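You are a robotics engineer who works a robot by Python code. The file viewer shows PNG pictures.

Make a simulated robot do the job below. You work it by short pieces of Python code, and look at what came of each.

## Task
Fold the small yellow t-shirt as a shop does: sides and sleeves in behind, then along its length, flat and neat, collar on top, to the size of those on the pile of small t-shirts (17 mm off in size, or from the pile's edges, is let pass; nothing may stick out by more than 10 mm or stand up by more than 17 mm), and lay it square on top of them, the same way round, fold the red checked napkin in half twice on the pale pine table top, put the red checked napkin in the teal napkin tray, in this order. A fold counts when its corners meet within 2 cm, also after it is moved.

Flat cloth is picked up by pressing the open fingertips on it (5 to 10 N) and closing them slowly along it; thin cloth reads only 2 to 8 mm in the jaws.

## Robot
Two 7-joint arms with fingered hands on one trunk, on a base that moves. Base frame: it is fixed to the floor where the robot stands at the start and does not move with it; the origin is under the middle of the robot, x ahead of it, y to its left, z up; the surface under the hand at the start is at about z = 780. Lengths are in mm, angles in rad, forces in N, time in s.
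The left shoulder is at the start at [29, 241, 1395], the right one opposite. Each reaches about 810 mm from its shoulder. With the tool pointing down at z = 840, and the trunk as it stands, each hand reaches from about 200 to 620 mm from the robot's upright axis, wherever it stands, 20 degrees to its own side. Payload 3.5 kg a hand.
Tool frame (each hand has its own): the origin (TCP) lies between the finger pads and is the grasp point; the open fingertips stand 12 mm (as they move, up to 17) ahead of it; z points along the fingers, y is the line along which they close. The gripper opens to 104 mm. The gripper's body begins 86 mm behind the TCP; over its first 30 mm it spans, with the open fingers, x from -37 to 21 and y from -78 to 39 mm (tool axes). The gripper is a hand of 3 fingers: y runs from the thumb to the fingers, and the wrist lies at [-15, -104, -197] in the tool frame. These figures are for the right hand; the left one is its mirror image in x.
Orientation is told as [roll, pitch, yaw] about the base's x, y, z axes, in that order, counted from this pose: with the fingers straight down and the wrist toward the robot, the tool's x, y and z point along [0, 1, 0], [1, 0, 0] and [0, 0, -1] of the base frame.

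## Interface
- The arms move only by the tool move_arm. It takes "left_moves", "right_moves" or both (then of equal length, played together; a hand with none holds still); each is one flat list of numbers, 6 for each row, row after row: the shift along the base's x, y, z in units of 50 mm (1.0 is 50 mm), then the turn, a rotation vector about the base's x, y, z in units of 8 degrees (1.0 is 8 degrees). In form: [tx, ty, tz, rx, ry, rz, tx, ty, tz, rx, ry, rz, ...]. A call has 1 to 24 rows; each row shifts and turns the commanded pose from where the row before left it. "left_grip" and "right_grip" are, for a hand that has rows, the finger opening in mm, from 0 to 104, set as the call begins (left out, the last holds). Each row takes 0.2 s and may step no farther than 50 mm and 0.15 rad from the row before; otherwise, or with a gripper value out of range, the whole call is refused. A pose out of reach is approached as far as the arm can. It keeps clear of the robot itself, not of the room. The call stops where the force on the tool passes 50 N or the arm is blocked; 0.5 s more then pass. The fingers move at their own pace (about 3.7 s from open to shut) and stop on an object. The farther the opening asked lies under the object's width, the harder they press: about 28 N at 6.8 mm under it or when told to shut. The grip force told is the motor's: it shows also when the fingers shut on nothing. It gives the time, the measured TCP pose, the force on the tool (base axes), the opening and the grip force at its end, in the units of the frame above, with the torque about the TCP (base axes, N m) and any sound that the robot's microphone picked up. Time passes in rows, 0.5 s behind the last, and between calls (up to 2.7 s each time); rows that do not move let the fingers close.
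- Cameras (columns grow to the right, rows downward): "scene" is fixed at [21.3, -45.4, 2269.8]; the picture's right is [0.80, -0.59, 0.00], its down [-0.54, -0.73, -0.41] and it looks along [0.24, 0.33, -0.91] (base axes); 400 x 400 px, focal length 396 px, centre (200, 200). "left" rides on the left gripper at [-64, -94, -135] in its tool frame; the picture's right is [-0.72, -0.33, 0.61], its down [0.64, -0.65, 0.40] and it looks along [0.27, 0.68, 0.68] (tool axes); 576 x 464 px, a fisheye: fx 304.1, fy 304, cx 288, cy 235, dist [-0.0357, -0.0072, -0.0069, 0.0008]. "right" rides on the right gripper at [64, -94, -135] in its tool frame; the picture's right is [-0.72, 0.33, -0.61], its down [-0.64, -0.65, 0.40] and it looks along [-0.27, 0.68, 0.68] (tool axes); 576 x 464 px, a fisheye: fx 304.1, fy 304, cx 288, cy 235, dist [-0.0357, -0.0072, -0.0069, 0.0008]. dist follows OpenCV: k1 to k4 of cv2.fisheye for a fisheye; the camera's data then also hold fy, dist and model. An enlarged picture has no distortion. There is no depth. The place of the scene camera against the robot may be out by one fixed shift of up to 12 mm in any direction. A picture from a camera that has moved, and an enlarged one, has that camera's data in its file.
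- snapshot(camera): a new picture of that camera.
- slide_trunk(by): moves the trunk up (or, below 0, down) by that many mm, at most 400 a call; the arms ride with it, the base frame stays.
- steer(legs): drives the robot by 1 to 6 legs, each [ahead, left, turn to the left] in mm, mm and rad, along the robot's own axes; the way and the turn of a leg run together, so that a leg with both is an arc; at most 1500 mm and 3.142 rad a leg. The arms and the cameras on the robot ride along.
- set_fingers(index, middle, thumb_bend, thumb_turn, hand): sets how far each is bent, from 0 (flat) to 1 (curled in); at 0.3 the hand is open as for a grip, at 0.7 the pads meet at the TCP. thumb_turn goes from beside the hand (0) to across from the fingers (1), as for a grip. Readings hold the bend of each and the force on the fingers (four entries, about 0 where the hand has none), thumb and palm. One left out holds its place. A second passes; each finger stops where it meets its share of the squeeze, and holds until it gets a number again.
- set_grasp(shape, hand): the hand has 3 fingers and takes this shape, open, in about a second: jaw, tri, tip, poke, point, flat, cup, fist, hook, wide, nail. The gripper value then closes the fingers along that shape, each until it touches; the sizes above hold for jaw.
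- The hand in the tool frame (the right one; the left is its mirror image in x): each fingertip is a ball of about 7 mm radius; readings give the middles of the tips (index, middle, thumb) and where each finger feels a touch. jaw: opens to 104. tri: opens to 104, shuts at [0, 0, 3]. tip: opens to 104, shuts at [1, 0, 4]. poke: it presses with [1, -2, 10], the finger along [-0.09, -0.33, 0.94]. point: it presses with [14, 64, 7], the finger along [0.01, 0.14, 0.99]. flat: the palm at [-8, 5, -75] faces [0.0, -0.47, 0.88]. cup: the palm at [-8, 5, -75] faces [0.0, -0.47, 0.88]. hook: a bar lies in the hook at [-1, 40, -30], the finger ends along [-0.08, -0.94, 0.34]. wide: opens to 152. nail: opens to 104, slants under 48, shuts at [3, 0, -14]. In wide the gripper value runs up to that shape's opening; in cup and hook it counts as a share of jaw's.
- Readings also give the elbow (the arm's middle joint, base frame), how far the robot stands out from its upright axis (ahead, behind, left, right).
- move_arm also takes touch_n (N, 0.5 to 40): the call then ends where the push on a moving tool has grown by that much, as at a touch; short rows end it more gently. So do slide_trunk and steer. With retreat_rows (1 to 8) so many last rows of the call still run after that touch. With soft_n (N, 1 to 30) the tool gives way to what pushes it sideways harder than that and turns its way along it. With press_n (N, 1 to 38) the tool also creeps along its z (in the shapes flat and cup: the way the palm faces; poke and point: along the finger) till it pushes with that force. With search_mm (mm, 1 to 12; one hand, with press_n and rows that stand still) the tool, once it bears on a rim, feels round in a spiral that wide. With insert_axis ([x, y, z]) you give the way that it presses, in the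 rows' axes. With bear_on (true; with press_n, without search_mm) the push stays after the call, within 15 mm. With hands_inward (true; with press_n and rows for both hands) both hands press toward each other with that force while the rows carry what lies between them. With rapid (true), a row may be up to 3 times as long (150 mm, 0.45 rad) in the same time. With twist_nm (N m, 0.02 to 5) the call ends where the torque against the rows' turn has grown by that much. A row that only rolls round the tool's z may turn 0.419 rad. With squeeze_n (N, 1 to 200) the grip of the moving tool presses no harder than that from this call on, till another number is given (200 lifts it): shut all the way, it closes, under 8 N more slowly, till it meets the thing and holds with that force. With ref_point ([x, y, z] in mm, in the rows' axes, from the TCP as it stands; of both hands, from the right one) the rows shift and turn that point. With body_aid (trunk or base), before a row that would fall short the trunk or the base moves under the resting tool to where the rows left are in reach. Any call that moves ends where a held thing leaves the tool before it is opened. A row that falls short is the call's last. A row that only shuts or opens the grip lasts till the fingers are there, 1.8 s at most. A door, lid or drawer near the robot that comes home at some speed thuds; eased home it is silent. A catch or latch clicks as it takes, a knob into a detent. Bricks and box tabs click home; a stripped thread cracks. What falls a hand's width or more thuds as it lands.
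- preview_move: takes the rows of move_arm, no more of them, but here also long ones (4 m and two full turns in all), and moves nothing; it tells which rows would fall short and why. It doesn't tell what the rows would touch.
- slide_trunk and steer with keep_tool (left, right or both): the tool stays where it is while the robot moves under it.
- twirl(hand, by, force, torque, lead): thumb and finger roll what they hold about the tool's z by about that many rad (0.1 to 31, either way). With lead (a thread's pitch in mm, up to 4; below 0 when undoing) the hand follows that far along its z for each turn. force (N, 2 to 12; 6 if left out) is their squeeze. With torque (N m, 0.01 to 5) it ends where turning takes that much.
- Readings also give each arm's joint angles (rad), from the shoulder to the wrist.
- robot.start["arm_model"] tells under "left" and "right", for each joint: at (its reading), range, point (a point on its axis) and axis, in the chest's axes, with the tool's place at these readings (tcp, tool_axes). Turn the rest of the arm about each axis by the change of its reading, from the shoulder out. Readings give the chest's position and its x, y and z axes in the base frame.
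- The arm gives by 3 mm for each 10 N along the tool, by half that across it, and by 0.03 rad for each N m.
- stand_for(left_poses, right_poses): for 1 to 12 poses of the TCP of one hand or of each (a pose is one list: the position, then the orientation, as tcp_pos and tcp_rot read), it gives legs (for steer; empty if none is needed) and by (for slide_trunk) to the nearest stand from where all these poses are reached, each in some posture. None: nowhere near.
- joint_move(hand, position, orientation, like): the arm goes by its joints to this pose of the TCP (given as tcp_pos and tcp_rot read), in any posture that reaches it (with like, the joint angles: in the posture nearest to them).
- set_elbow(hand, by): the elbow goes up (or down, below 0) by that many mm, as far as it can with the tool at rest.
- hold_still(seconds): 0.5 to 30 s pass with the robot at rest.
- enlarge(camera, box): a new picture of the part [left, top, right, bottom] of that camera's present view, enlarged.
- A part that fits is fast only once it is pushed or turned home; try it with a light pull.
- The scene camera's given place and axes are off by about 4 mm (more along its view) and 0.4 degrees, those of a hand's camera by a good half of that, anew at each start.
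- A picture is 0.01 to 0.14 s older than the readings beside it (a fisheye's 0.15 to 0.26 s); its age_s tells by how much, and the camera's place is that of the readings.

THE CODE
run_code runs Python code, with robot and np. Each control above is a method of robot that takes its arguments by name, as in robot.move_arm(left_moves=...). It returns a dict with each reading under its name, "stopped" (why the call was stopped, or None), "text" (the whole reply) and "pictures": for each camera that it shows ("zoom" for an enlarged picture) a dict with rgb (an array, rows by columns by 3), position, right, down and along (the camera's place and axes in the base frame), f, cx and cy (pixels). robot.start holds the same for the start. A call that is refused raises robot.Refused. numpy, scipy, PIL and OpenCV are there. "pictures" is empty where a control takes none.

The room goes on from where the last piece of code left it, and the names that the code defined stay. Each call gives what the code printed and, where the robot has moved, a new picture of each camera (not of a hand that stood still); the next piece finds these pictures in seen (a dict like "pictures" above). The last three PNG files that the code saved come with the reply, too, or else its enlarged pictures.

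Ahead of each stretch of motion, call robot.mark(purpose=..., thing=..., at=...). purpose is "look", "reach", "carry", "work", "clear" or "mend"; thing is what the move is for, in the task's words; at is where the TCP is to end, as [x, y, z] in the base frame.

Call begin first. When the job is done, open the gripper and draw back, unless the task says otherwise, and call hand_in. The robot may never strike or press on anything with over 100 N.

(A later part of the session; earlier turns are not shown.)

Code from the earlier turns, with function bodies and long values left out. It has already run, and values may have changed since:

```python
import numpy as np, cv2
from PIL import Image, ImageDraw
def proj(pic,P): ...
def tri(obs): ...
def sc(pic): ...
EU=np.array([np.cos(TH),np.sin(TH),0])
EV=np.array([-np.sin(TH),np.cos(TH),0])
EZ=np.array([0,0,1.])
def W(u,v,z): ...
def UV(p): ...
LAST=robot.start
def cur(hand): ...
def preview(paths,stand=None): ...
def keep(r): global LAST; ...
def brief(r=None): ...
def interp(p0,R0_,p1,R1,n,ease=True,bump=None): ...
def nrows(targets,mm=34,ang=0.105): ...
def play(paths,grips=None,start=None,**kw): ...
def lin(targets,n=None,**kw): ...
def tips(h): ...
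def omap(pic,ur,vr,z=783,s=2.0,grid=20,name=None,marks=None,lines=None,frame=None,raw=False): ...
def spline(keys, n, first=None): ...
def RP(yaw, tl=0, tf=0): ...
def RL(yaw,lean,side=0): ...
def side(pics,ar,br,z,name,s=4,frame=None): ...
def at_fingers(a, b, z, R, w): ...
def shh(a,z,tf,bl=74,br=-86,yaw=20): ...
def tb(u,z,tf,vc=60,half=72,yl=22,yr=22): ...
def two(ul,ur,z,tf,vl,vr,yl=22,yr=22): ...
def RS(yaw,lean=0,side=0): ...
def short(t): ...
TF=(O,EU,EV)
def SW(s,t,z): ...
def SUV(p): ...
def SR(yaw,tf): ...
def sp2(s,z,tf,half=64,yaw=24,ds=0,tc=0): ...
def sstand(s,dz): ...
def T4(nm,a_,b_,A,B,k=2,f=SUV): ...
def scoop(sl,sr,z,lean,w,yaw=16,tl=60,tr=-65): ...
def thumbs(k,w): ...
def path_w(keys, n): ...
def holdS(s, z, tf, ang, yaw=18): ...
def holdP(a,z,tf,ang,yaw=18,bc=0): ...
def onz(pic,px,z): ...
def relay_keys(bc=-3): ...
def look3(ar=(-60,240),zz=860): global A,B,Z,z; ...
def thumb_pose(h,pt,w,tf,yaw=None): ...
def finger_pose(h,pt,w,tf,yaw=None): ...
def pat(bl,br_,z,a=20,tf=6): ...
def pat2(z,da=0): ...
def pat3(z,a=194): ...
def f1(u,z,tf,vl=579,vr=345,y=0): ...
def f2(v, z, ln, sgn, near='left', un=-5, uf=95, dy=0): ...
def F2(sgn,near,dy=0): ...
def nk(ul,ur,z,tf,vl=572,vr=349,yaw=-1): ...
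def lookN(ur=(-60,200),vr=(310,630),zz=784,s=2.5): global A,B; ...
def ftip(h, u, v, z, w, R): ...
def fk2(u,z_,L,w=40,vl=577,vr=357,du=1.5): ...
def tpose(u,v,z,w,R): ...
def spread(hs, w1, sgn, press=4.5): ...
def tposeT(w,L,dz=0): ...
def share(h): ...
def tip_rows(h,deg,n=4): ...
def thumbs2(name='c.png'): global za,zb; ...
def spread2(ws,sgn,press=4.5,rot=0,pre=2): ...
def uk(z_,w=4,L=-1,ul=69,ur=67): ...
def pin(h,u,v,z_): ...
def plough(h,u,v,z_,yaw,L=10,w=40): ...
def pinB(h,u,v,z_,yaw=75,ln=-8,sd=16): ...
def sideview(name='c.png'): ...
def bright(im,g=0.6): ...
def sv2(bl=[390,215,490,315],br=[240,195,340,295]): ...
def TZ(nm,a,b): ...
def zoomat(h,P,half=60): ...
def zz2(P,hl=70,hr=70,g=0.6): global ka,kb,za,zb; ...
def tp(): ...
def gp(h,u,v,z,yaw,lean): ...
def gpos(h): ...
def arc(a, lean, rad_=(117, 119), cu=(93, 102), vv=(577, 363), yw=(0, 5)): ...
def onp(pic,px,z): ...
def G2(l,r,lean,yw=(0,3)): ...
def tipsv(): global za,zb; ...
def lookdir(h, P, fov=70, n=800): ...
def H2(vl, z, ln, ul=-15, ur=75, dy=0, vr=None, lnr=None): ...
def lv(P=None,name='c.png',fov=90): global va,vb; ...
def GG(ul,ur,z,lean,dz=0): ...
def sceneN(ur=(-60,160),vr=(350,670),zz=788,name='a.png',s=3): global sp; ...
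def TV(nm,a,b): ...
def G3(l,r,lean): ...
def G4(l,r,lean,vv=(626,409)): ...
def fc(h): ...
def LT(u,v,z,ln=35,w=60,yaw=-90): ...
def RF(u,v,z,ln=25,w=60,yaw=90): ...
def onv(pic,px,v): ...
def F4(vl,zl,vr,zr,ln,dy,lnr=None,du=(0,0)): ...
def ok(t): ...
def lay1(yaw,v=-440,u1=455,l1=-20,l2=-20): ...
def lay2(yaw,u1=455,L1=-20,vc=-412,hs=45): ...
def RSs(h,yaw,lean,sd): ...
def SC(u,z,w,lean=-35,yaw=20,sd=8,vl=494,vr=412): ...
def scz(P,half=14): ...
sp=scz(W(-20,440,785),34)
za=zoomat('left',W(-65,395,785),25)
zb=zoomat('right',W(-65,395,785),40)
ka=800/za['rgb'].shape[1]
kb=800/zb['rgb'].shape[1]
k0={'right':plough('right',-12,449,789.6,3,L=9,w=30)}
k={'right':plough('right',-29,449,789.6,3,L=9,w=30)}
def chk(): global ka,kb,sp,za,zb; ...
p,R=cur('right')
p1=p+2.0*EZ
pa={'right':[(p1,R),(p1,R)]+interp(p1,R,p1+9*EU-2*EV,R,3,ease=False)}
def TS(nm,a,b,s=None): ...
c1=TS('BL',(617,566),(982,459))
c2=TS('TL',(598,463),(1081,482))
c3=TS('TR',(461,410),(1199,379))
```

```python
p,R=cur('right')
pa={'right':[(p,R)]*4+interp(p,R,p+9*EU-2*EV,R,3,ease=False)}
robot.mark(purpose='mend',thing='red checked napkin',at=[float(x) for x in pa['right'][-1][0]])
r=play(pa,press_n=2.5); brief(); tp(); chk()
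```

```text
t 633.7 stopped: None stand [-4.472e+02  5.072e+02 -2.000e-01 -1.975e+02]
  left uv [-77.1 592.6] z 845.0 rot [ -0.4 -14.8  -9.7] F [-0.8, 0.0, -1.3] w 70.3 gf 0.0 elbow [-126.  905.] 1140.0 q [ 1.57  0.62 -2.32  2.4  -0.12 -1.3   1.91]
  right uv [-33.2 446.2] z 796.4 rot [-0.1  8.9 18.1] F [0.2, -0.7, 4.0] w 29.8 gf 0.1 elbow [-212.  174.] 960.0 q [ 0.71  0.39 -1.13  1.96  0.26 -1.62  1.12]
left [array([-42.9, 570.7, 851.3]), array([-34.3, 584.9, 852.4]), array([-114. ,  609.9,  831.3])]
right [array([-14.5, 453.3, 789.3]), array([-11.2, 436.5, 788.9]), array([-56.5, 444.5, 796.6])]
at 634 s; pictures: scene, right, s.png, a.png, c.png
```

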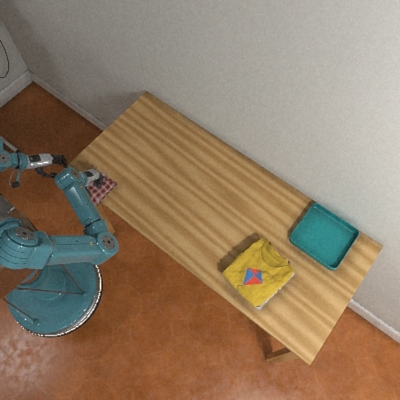

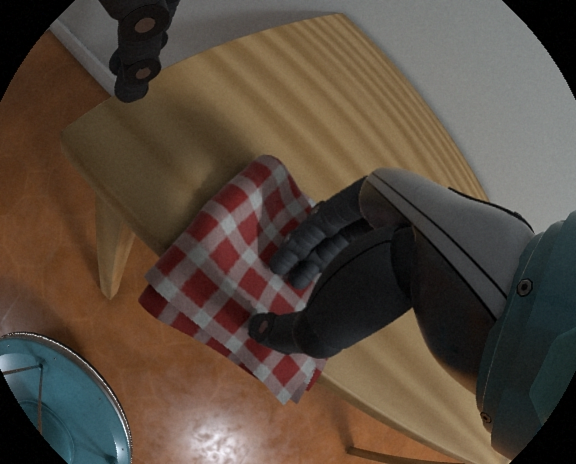

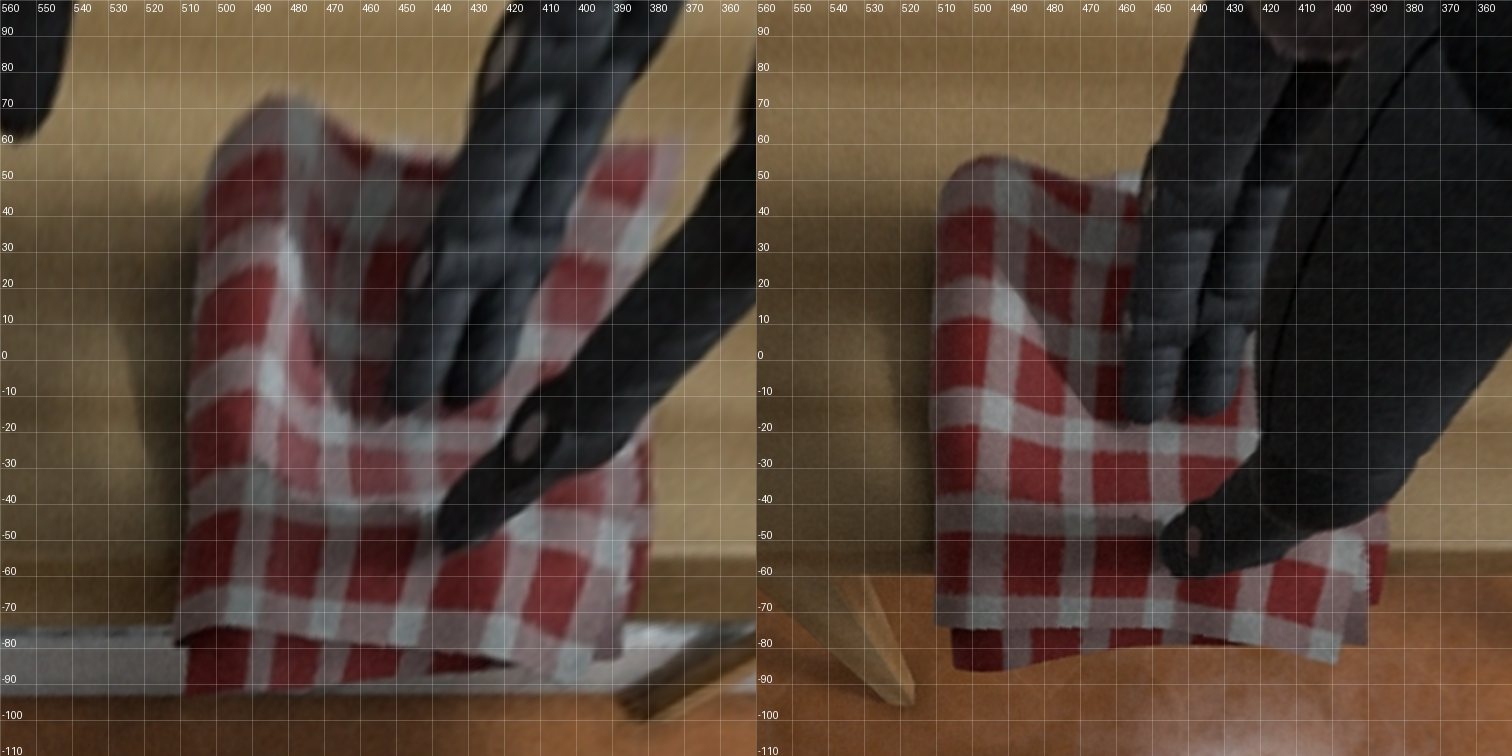

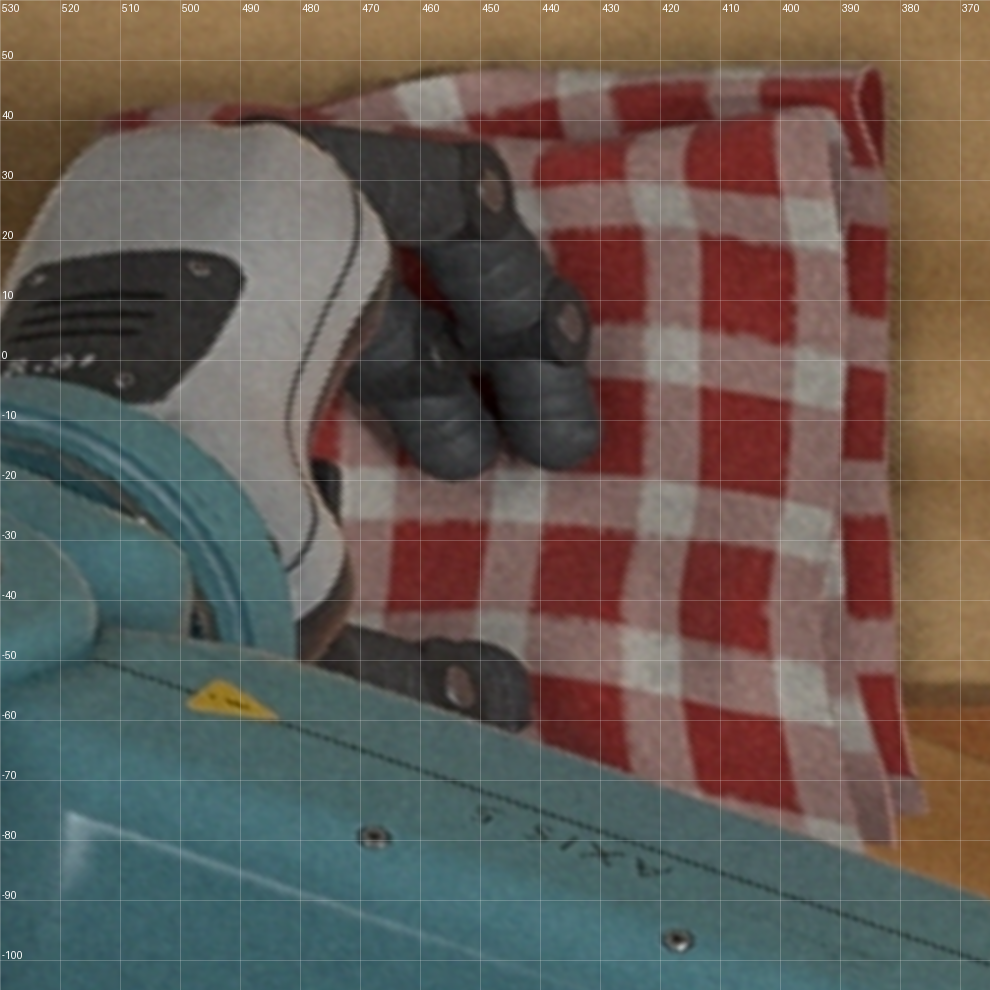

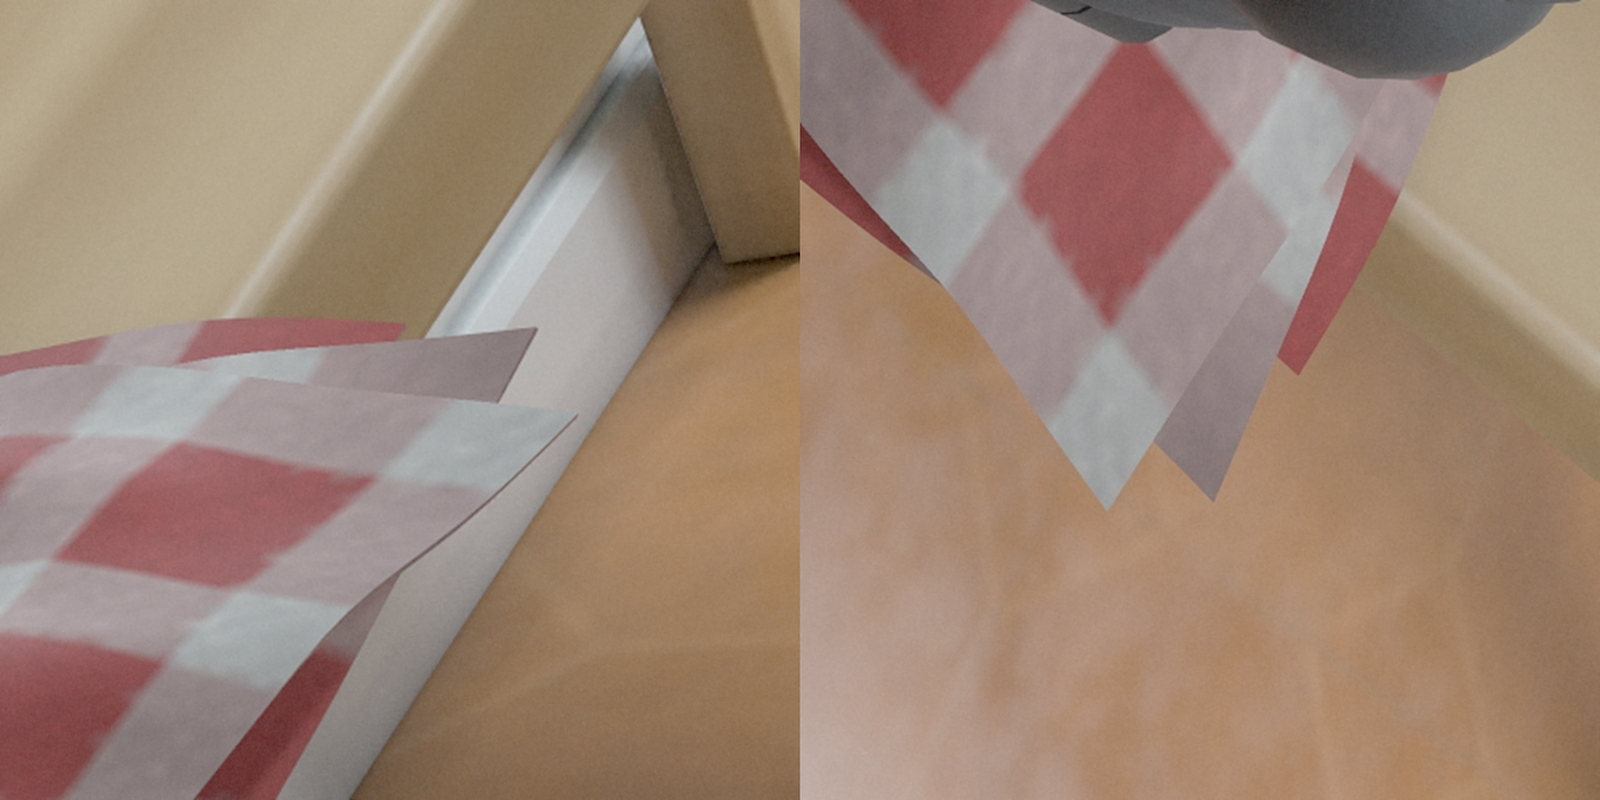

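```python
def idxR(u,v,z,w=30,yaw=2,L=6,sd=-6):
    R=RS(yaw,L,-sd); return (W(u,v,z)-R@np.array([6,w/2+7,3.5]),R)
for sd in (-6,6):
    p_,R_=idxR(-42,385.5,789,sd=sd); print(sd,[np.round(np.r_[UV(p_+R_@np.array(t)),(p_+R_@np.array(t))[2]],1) for t in ([6,22,3.5],[-11,22,4],[0,-22.5,3])])
pL=pinB('left',13,404,789); print([np.round(np.r_[UV(pL[0]+pL[1]@np.array(t)),(pL[0]+pL[1]@np.array(t))[2]],1) for t in ([-6,-0.6,2.3],[10.5,0.1,4.7],[2.9,-6.7,1.6])])
```

```text
-6 [array([-42. , 385.5, 789. ]), array([-41.3, 368.6, 790.3]), array([-85.9, 378. , 794.8])]
6 [array([-42. , 385.5, 789. ]), array([-41.6, 368.6, 786.7]), array([-86. , 377.9, 793.5])]
[array([  7.5, 403.5, 791.7]), array([ 22.6, 405.9, 785. ]), array([ 14.4, 411.4, 789.1])]
at 634 s; pictures: none, as the robot has not moved
```

```python
import inspect
brief(); tp(); chk()
```

```text
t 633.7 stopped: None stand [-4.472e+02  5.072e+02 -2.000e-01 -1.975e+02]
  left uv [-77.1 592.6] z 845.0 rot [ -0.4 -14.8  -9.7] F [-0.8, 0.0, -1.3] w 70.3 gf 0.0 elbow [-126.  905.] 1140.0 q [ 1.57  0.62 -2.32  2.4  -0.12 -1.3   1.91]
  right uv [-33.2 446.2] z 796.4 rot [-0.1  8.9 18.1] F [0.2, -0.7, 4.0] w 29.8 gf 0.1 elbow [-212.  174.] 960.0 q [ 0.71  0.39 -1.13  1.96  0.26 -1.62  1.12]
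left [array([-42.9, 570.7, 851.3]), array([-34.3, 584.9, 852.4]), array([-114. ,  609.9,  831.3])]
right [array([-14.5, 453.3, 789.3]), array([-11.2, 436.5, 788.9]), array([-56.5, 444.5, 796.6])]
at 634 s; pictures: s.png, a.png, c.png
```

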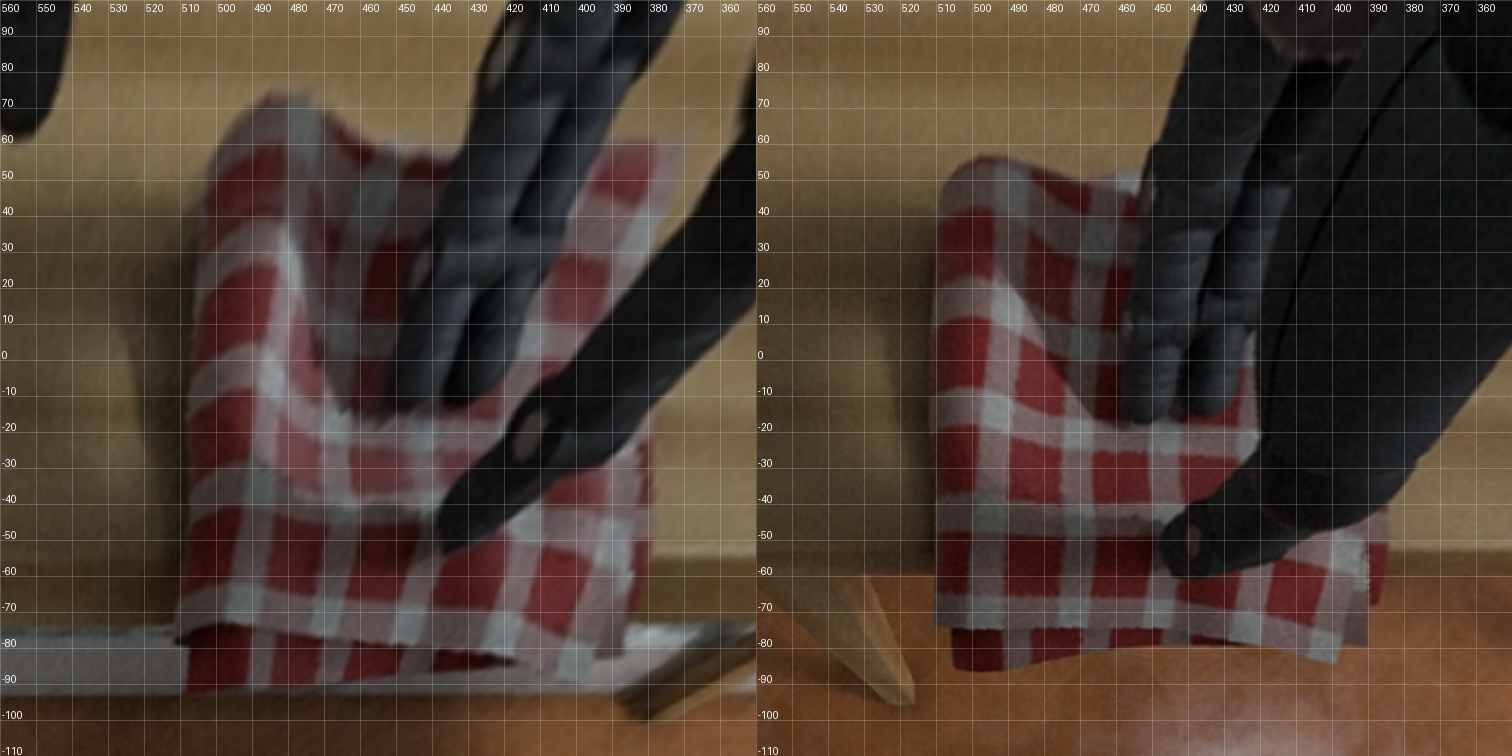

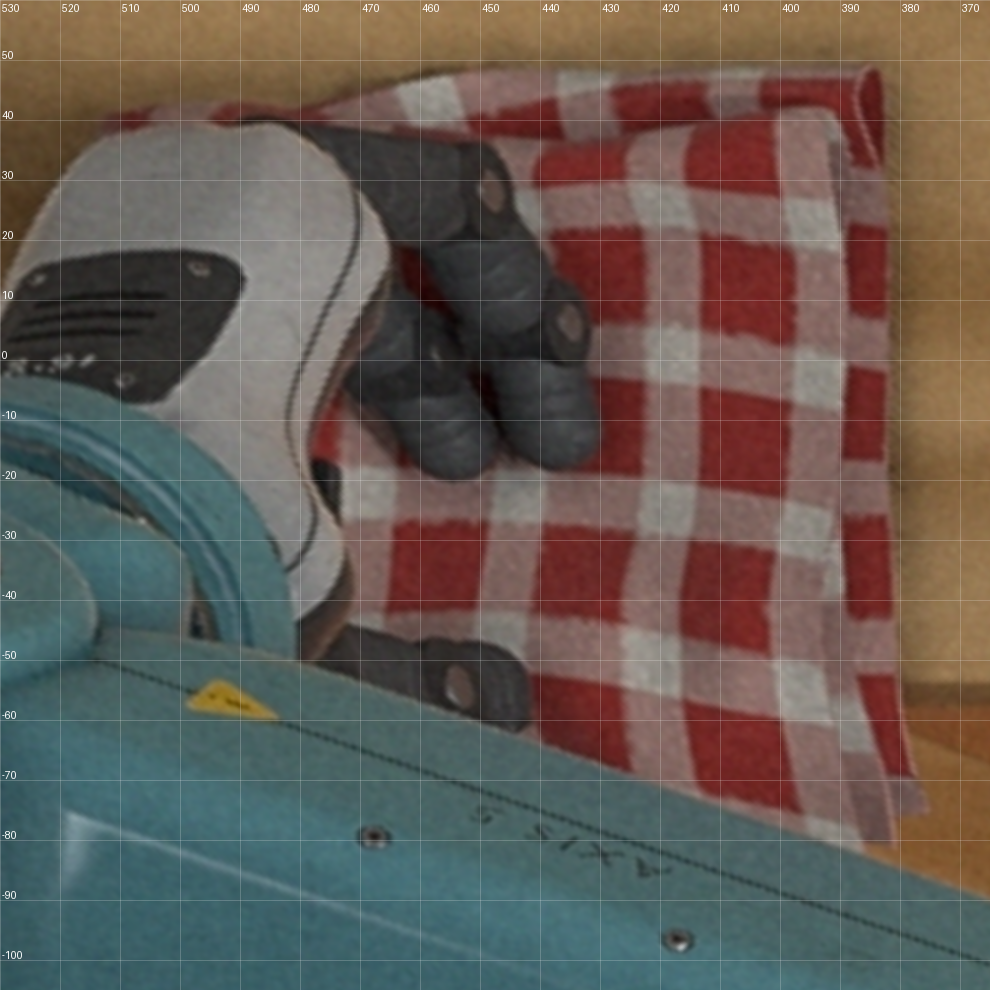

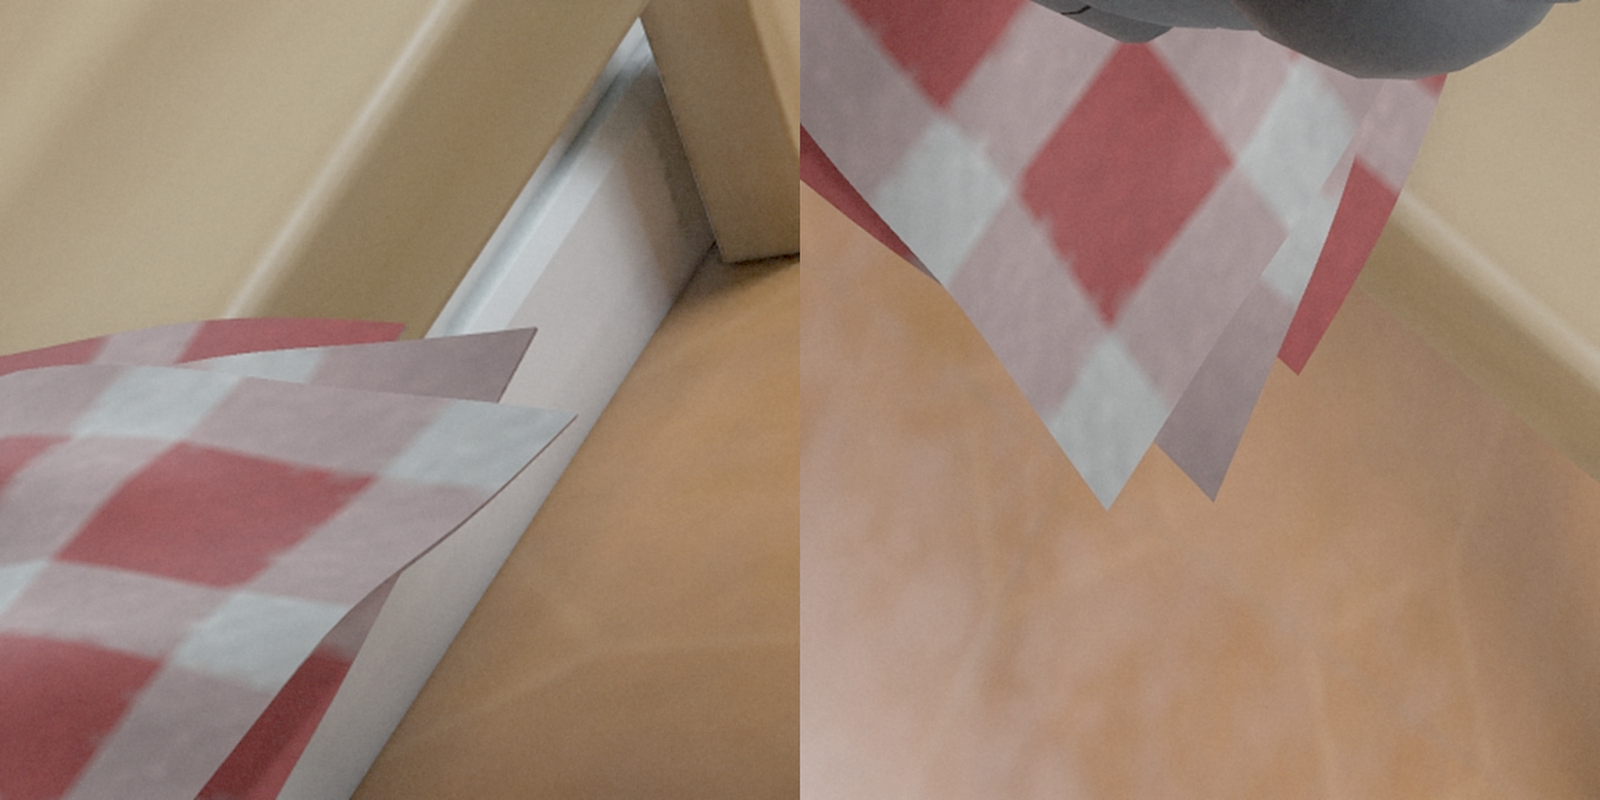

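```python
pBL=TZ('BL',(577,413),(1108,510)); pTL=TZ('TL',(536,327),(1215,501)); pTR=TZ('TR',(405,324),(1298,375))
print(np.linalg.norm(pBL-pTR),np.linalg.norm(pTL-pTR),np.linalg.norm(pBL-pTL))
k0={'right':plough('right',-13,445,803,3,9,30),'left':pinB('left',-40,560,860,50,-10,10)}
k1={'right':idxR(-38,392,803),'left':pinB('left',10,470,840,70)}
k2={'right':idxR(-42,385.5,795),'left':pinB('left',13,404,806)}
pa=spline([k0,k1,k2],16); print(preview(pa))
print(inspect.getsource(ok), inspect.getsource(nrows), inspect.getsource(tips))
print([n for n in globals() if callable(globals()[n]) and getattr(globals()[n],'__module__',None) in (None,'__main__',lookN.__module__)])
```

```text
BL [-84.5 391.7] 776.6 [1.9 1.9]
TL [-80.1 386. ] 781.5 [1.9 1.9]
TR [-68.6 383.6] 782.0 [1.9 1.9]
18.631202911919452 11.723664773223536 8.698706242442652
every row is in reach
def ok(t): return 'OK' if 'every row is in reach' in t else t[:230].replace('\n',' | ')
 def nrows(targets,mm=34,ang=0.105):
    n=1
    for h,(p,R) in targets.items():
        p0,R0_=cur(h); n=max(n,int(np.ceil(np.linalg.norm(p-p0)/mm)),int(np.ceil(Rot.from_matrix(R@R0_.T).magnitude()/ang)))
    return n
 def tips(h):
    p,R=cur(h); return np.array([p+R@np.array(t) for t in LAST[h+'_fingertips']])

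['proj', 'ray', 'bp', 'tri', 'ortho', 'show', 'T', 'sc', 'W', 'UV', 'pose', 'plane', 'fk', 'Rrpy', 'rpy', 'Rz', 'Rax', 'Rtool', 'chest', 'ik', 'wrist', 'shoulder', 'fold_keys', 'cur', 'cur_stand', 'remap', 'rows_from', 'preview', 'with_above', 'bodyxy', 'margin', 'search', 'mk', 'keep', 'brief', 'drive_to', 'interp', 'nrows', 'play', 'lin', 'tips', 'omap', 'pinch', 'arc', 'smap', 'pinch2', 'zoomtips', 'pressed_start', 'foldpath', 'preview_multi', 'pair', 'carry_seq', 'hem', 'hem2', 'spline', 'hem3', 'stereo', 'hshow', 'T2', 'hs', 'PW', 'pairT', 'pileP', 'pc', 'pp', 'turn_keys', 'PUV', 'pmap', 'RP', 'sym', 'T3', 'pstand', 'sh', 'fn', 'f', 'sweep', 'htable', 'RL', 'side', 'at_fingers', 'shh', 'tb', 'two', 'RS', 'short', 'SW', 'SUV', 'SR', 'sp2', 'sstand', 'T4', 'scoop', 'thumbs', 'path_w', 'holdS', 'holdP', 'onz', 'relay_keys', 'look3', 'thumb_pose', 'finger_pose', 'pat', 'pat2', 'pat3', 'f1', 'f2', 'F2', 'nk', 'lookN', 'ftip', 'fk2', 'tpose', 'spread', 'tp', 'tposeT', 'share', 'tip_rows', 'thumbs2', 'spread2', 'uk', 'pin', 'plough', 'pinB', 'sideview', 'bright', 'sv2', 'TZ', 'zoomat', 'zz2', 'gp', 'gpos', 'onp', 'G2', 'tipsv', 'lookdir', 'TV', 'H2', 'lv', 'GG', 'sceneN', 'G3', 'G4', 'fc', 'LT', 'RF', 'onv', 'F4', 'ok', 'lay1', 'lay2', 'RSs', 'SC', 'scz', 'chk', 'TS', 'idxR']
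at 634 s; pictures: scene
```

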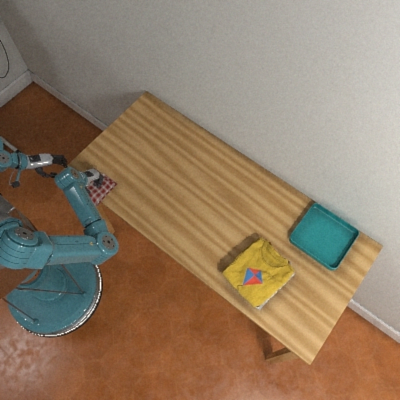

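```python
def cloud(h,w):
    s_=1 if h=='right' else -1
    pts=[]
    for x in (6,-11):
        ch=np.array([[x,w/2+7,3.5],[x*1.3,w/2*0.7+30,-22],[x*1.5,w/2*0.4+42,-50],[x*1.6,28,-90]])
        for a,b in zip(ch[:-1],ch[1:]):
            for t in np.linspace(0,1,5): pts.append(np.r_[a+(b-a)*t,10])
    ch=np.array([[0,-(w/2+7.5),3],[0,-(w/2*0.7+28),-25],[0,-52,-60],[0,-55,-95]])
    for a,b in zip(ch[:-1],ch[1:]):
        for t in np.linspace(0,1,5): pts.append(np.r_[a+(b-a)*t,11])
    for x in (-27,-8,11):
        for y in np.linspace(-68,29,6):
            for z_ in (-96,-116): pts.append([x,y,z_,11])
    pts.append([64,-94,-135,25]); pts.append([-15,-104,-197,50]); pts.append([-12,-60,-150,45])
    pts=np.array(pts,float); pts[:,0]*=s_
    return pts
def clear2(pl,pr,wl,wr):
    a=cloud('left',wl); b=cloud('right',wr)
    Pa=pl[0]+a[:,:3]@pl[1].T; Pb=pr[0]+b[:,:3]@pr[1].T
    return (np.linalg.norm(Pa[:,None]-Pb[None],axis=2)-a[:,3][:,None]-b[:,3][None]).min()
k0={'right':plough('right',-14,443,803,3,9,30),'left':pinB('left',-62,582,855,35,-13,4)}
k1={'right':idxR(-38,394,805),'left':pinB('left',8,480,842,68)}
k2={'right':idxR(-42,385,796),'left':pinB('left',13,405,808)}
pa=spline([k0,k1,k2],18); print(preview(pa))
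print([round(clear2(l,r,max(0,70-5.6*i),30)) for i,(l,r) in enumerate(zip(pa['left'],pa['right']))])
print([np.r_[UV(r[0])[:2],r[0][2]].round(0).tolist() for r in pa['right']])
print(clear2(pinB('left',13,405,793),idxR(-42,385,788),0,30))
```

```text
every row is in reach
[46, 48, 50, 52, 57, 62, 61, 55, 51, 48, 46, 44, 39, 31, 21, 12, 9, 11]
[[-34.0, 446.0, 801.0], [-34.0, 446.0, 806.0], [-35.0, 445.0, 810.0], [-36.0, 443.0, 811.0], [-37.0, 440.0, 811.0], [-40.0, 435.0, 811.0], [-42.0, 429.0, 811.0], [-46.0, 421.0, 811.0], [-49.0, 413.0, 811.0], [-52.0, 405.0, 811.0], [-55.0, 398.0, 811.0], [-57.0, 392.0, 811.0], [-59.0, 388.0, 811.0], [-60.0, 385.0, 811.0], [-61.0, 383.0, 809.0], [-62.0, 381.0, 807.0], [-63.0, 380.0, 804.0], [-63.0, 379.0, 802.0]]
13.849511792107172
at 634 s; pictures: scene
```

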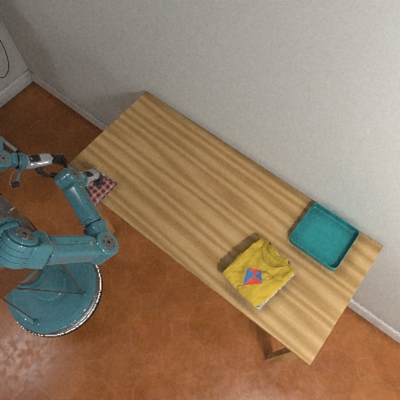

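```python
k1={'right':idxR(-38,394,805,L=5),'left':pinB('left',12,482,842,68)}
k2={'right':idxR(-42,385,796,L=4),'left':pinB('left',15,406,808)}
pa=spline([k0,k1,k2],18); print(ok(preview(pa)), min(clear2(l,r,max(0,70-5.6*i),30) for i,(l,r) in enumerate(zip(pa['left'],pa['right']))))
robot.mark(purpose='mend',thing='red checked napkin',at=[float(x) for x in k2['left'][0]])
play(pa,grips={'left':0}); brief(); tp(); chk()
```

```text
OK 13.707231848527222
t 638.8 stopped: None stand [-4.472e+02  5.072e+02 -2.000e-01 -1.977e+02]
  left uv [ 16.9 407.5] z 810.3 rot [-16.   -8.  -59.8] F [-1.1, -0.2, 0.3] w 0.0 gf 3.2 elbow [-79. 729.] 1152.0 q [ 1.62  0.02 -2.3   1.15 -0.04  0.4   1.89]
  right uv [-63.3 378.5] z 800.3 rot [-6.1  4.1 17.3] F [1.1, -0.3, -0.2] w 30.8 gf 0.0 elbow [-244.  118.] 967.9 q [ 0.63  0.59 -1.17  2.19  0.13 -1.67  1.14]
left [array([ 10.8, 405.1, 809.3]), array([ 26.7, 407.5, 804.9]), array([ 14.9, 416.3, 805.6])]
right [array([-41.9, 384.8, 793.7]), array([-40.8, 368.1, 795.8]), array([-86.5, 376.8, 798.6])]
at 639 s; pictures: scene, right, left, s.png, a.png, c.png
```

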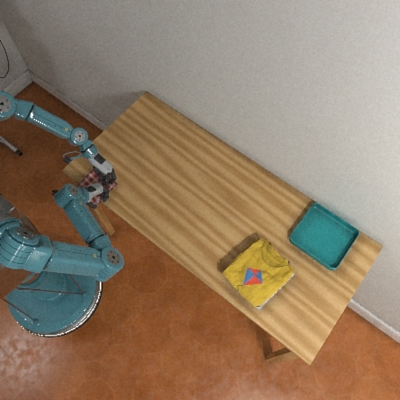

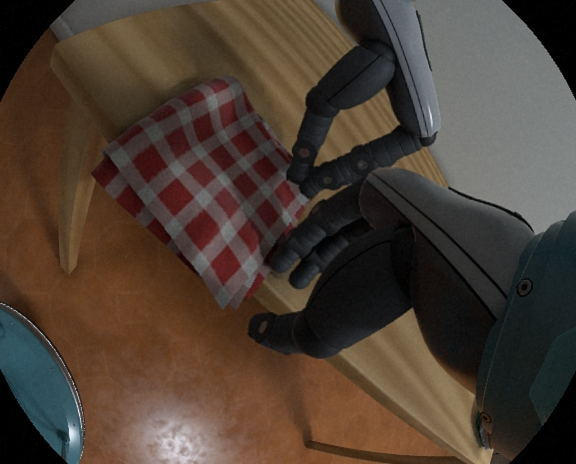

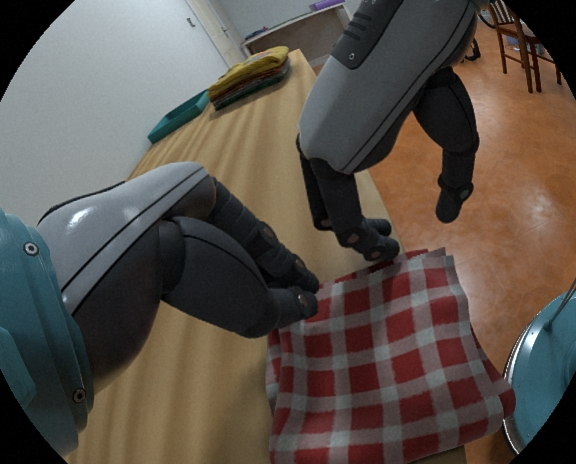

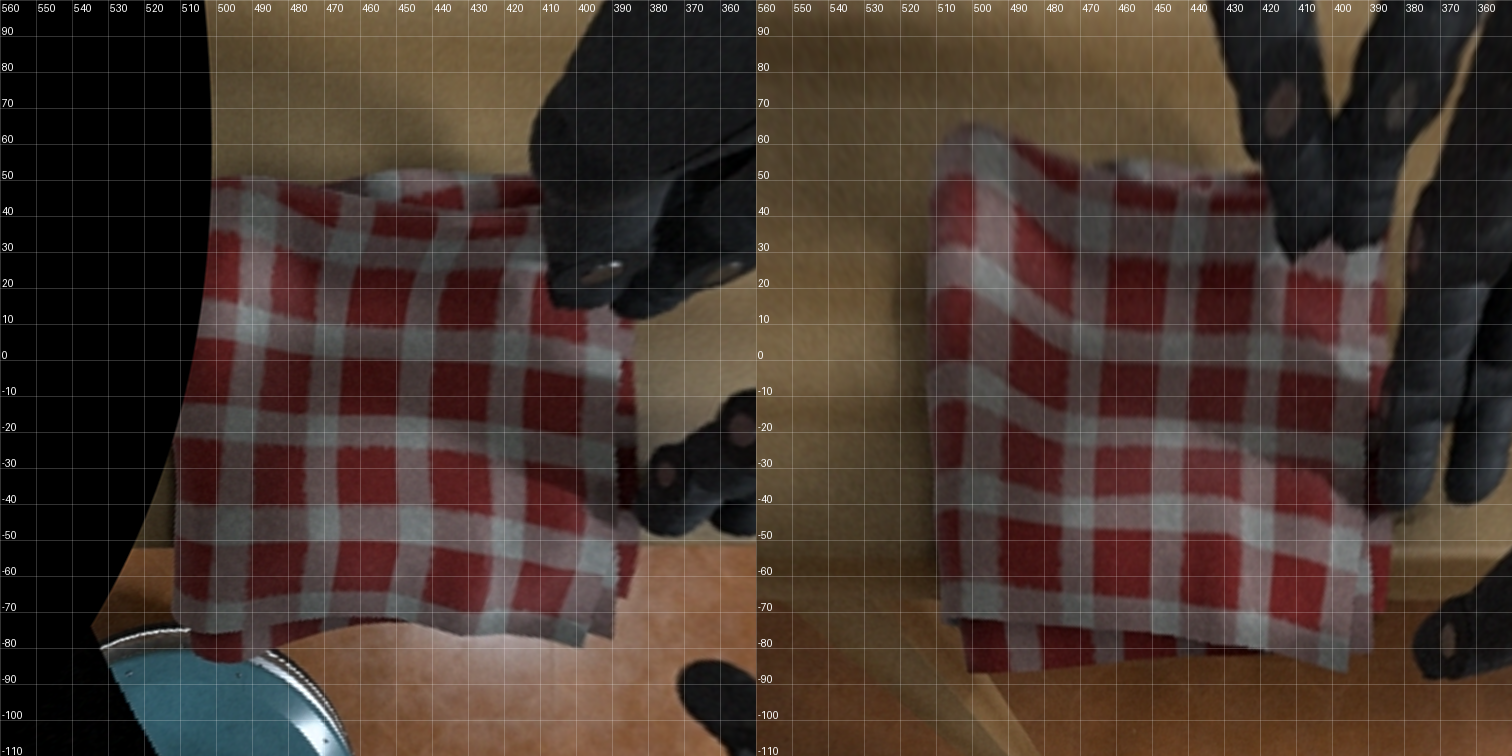

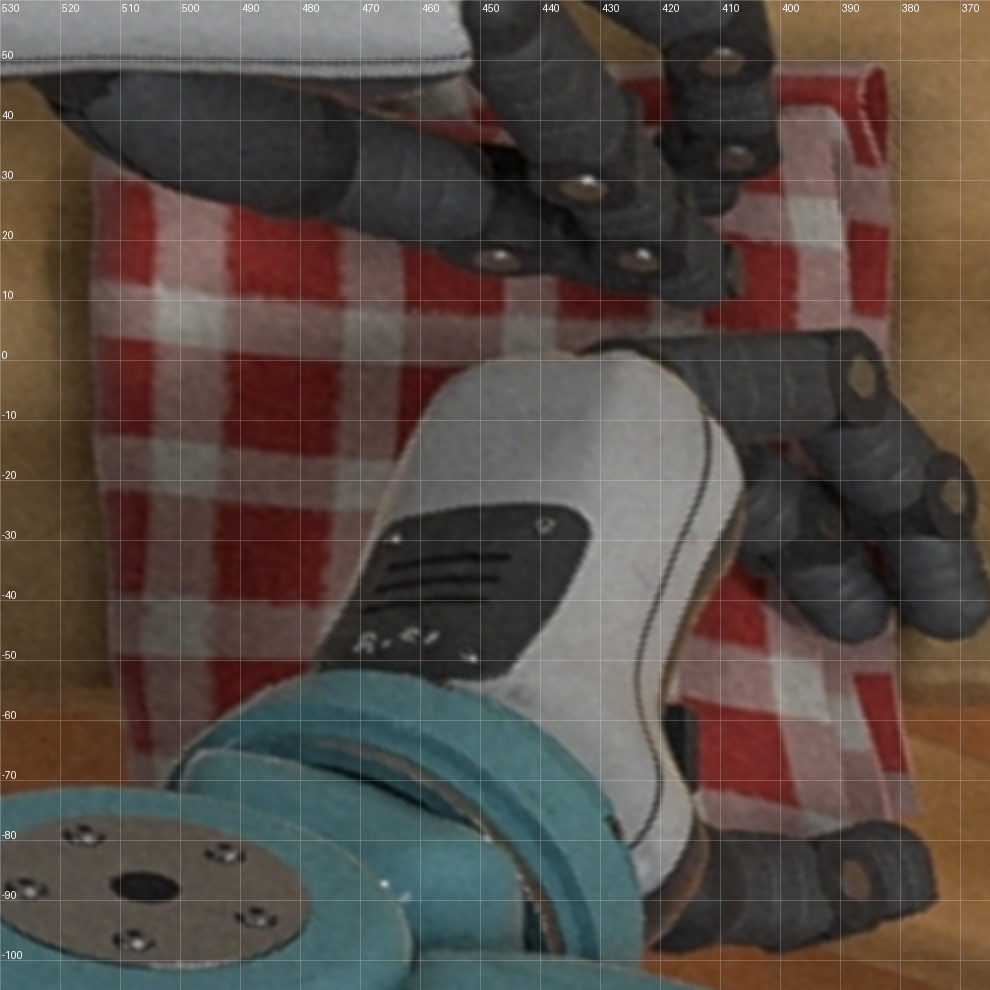

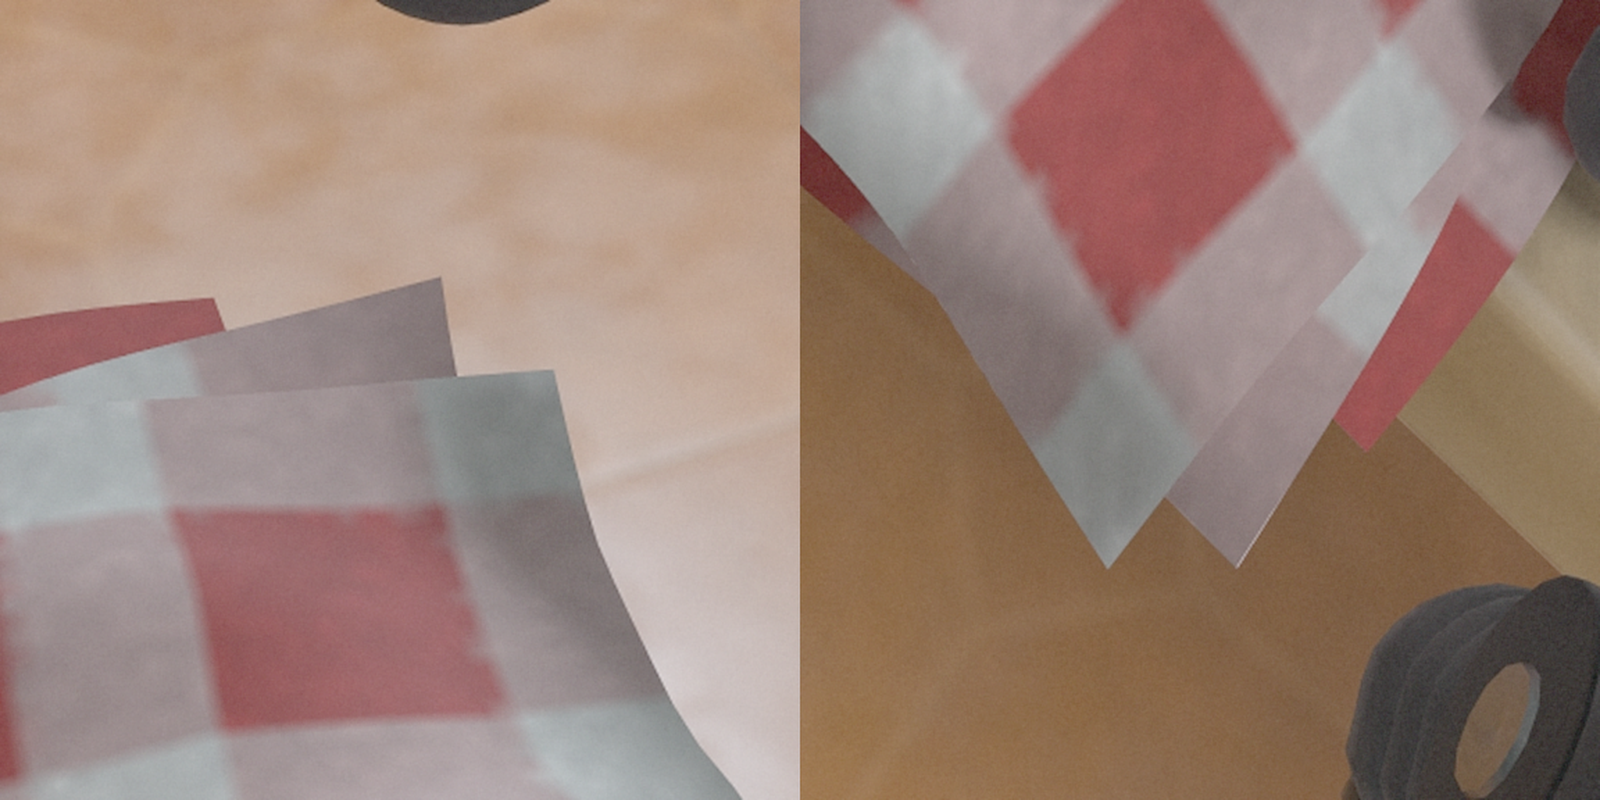

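```python
pl,Rl=cur('left'); pr,Rr=cur('right')
tg={'left':(pl+W(-3,0,0)-W(0,0,0)+np.array([0,0,-16.2]),Rl),'right':(pr+np.array([0,0,-6.3]),Rr)}
play(lin(tg,6)); r=keep(robot.hold_still(seconds=0.5)); brief(); tp()
print([ (k,v) for k,v in LAST.items() if 'finger' in k and 'tips' not in k])
```

```text
t 641.1 stopped: None stand [-4.472e+02  5.072e+02 -2.000e-01 -1.967e+02]
  left uv [ 14.2 407.3] z 796.1 rot [-15.9  -8.1 -59.8] F [-0.5, -0.7, 4.2] w 0.0 gf 7.9 elbow [-82. 730.] 1136.0 q [ 1.57  0.02 -2.26  1.12 -0.12  0.4   1.91]
  right uv [-63.1 378.8] z 795.2 rot [-6.1  3.9 17.3] F [1.0, 0.0, 2.4] w 29.2 gf 0.1 elbow [-246.  119.] 968.0 q [ 0.62  0.59 -1.17  2.17  0.11 -1.65  1.14]
left [array([  8. , 404.6, 794.3]), array([ 23.6, 410.1, 790.1]), array([ 12.4, 413.2, 791.5])]
right [array([-41.7, 385.1, 787.9]), array([-40.5, 368.5, 790.8]), array([-86.3, 377.2, 793.4])]
[('left_finger forces', [0.0, 0.1, 0.1, 0.1, 0.0, 0.0]), ('right_finger forces', [0.5, 0.0, 0.0, 0.0, 0.0, 0.0])]
at 641 s; pictures: scene, right, left
```

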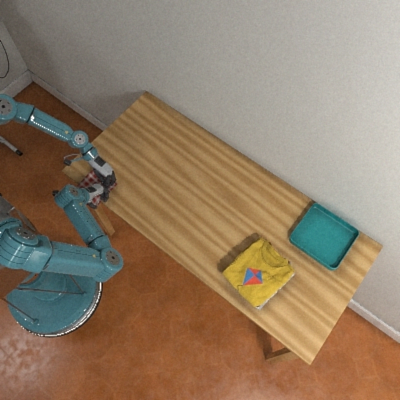

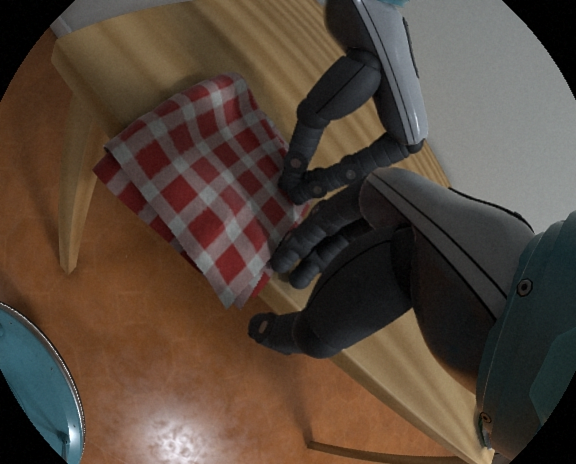

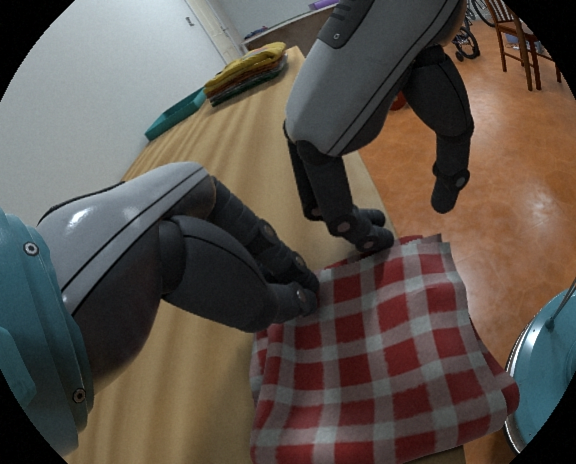

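```python
def DV(du,dv,dz): return EU*du+EV*dv+np.array([0,0,dz])
def rel(steps):
    # steps: dict hand -> list of (du,dv,dz)
    return {h+'_moves':[float(x) for s in st for x in np.r_[DV(*s)/50,0,0,0]] for h,st in steps.items()}
r=keep(robot.move_arm(**rel({'right':[(0,0,-0.6),(0,0,-0.5)]+[(0,0,0)]*6,'left':[(0,0,0),(0,0,0.2)]+[(1.1,-0.35,0)]*6})))
brief(); tp(); chk()
```

```text
t 642.9 stopped: None stand [-4.472e+02  5.072e+02 -2.000e-01 -1.977e+02]
  left uv [ 20.5 405.4] z 796.3 rot [-16.   -8.  -59.8] F [-2.3, -0.7, 2.0] w 0.0 gf 7.8 elbow [-83. 728.] 1131.0 q [ 1.55  0.02 -2.23  1.07 -0.18  0.44  1.96]
  right uv [-63.  379.1] z 794.6 rot [-6.1  3.9 17.4] F [1.9, 0.0, 3.6] w 30.4 gf 0.2 elbow [-246.  119.] 967.0 q [ 0.62  0.59 -1.17  2.17  0.11 -1.65  1.14]
left [array([ 14.3, 402.7, 794.5]), array([ 29.9, 408.2, 790.3]), array([ 18.7, 411.3, 791.7])]
right [array([-41.8, 385.7, 788.4]), array([-40.4, 368.8, 790.2]), array([-86.2, 377.4, 792.8])]
at 643 s; pictures: scene, left, s.png, a.png, c.png
```

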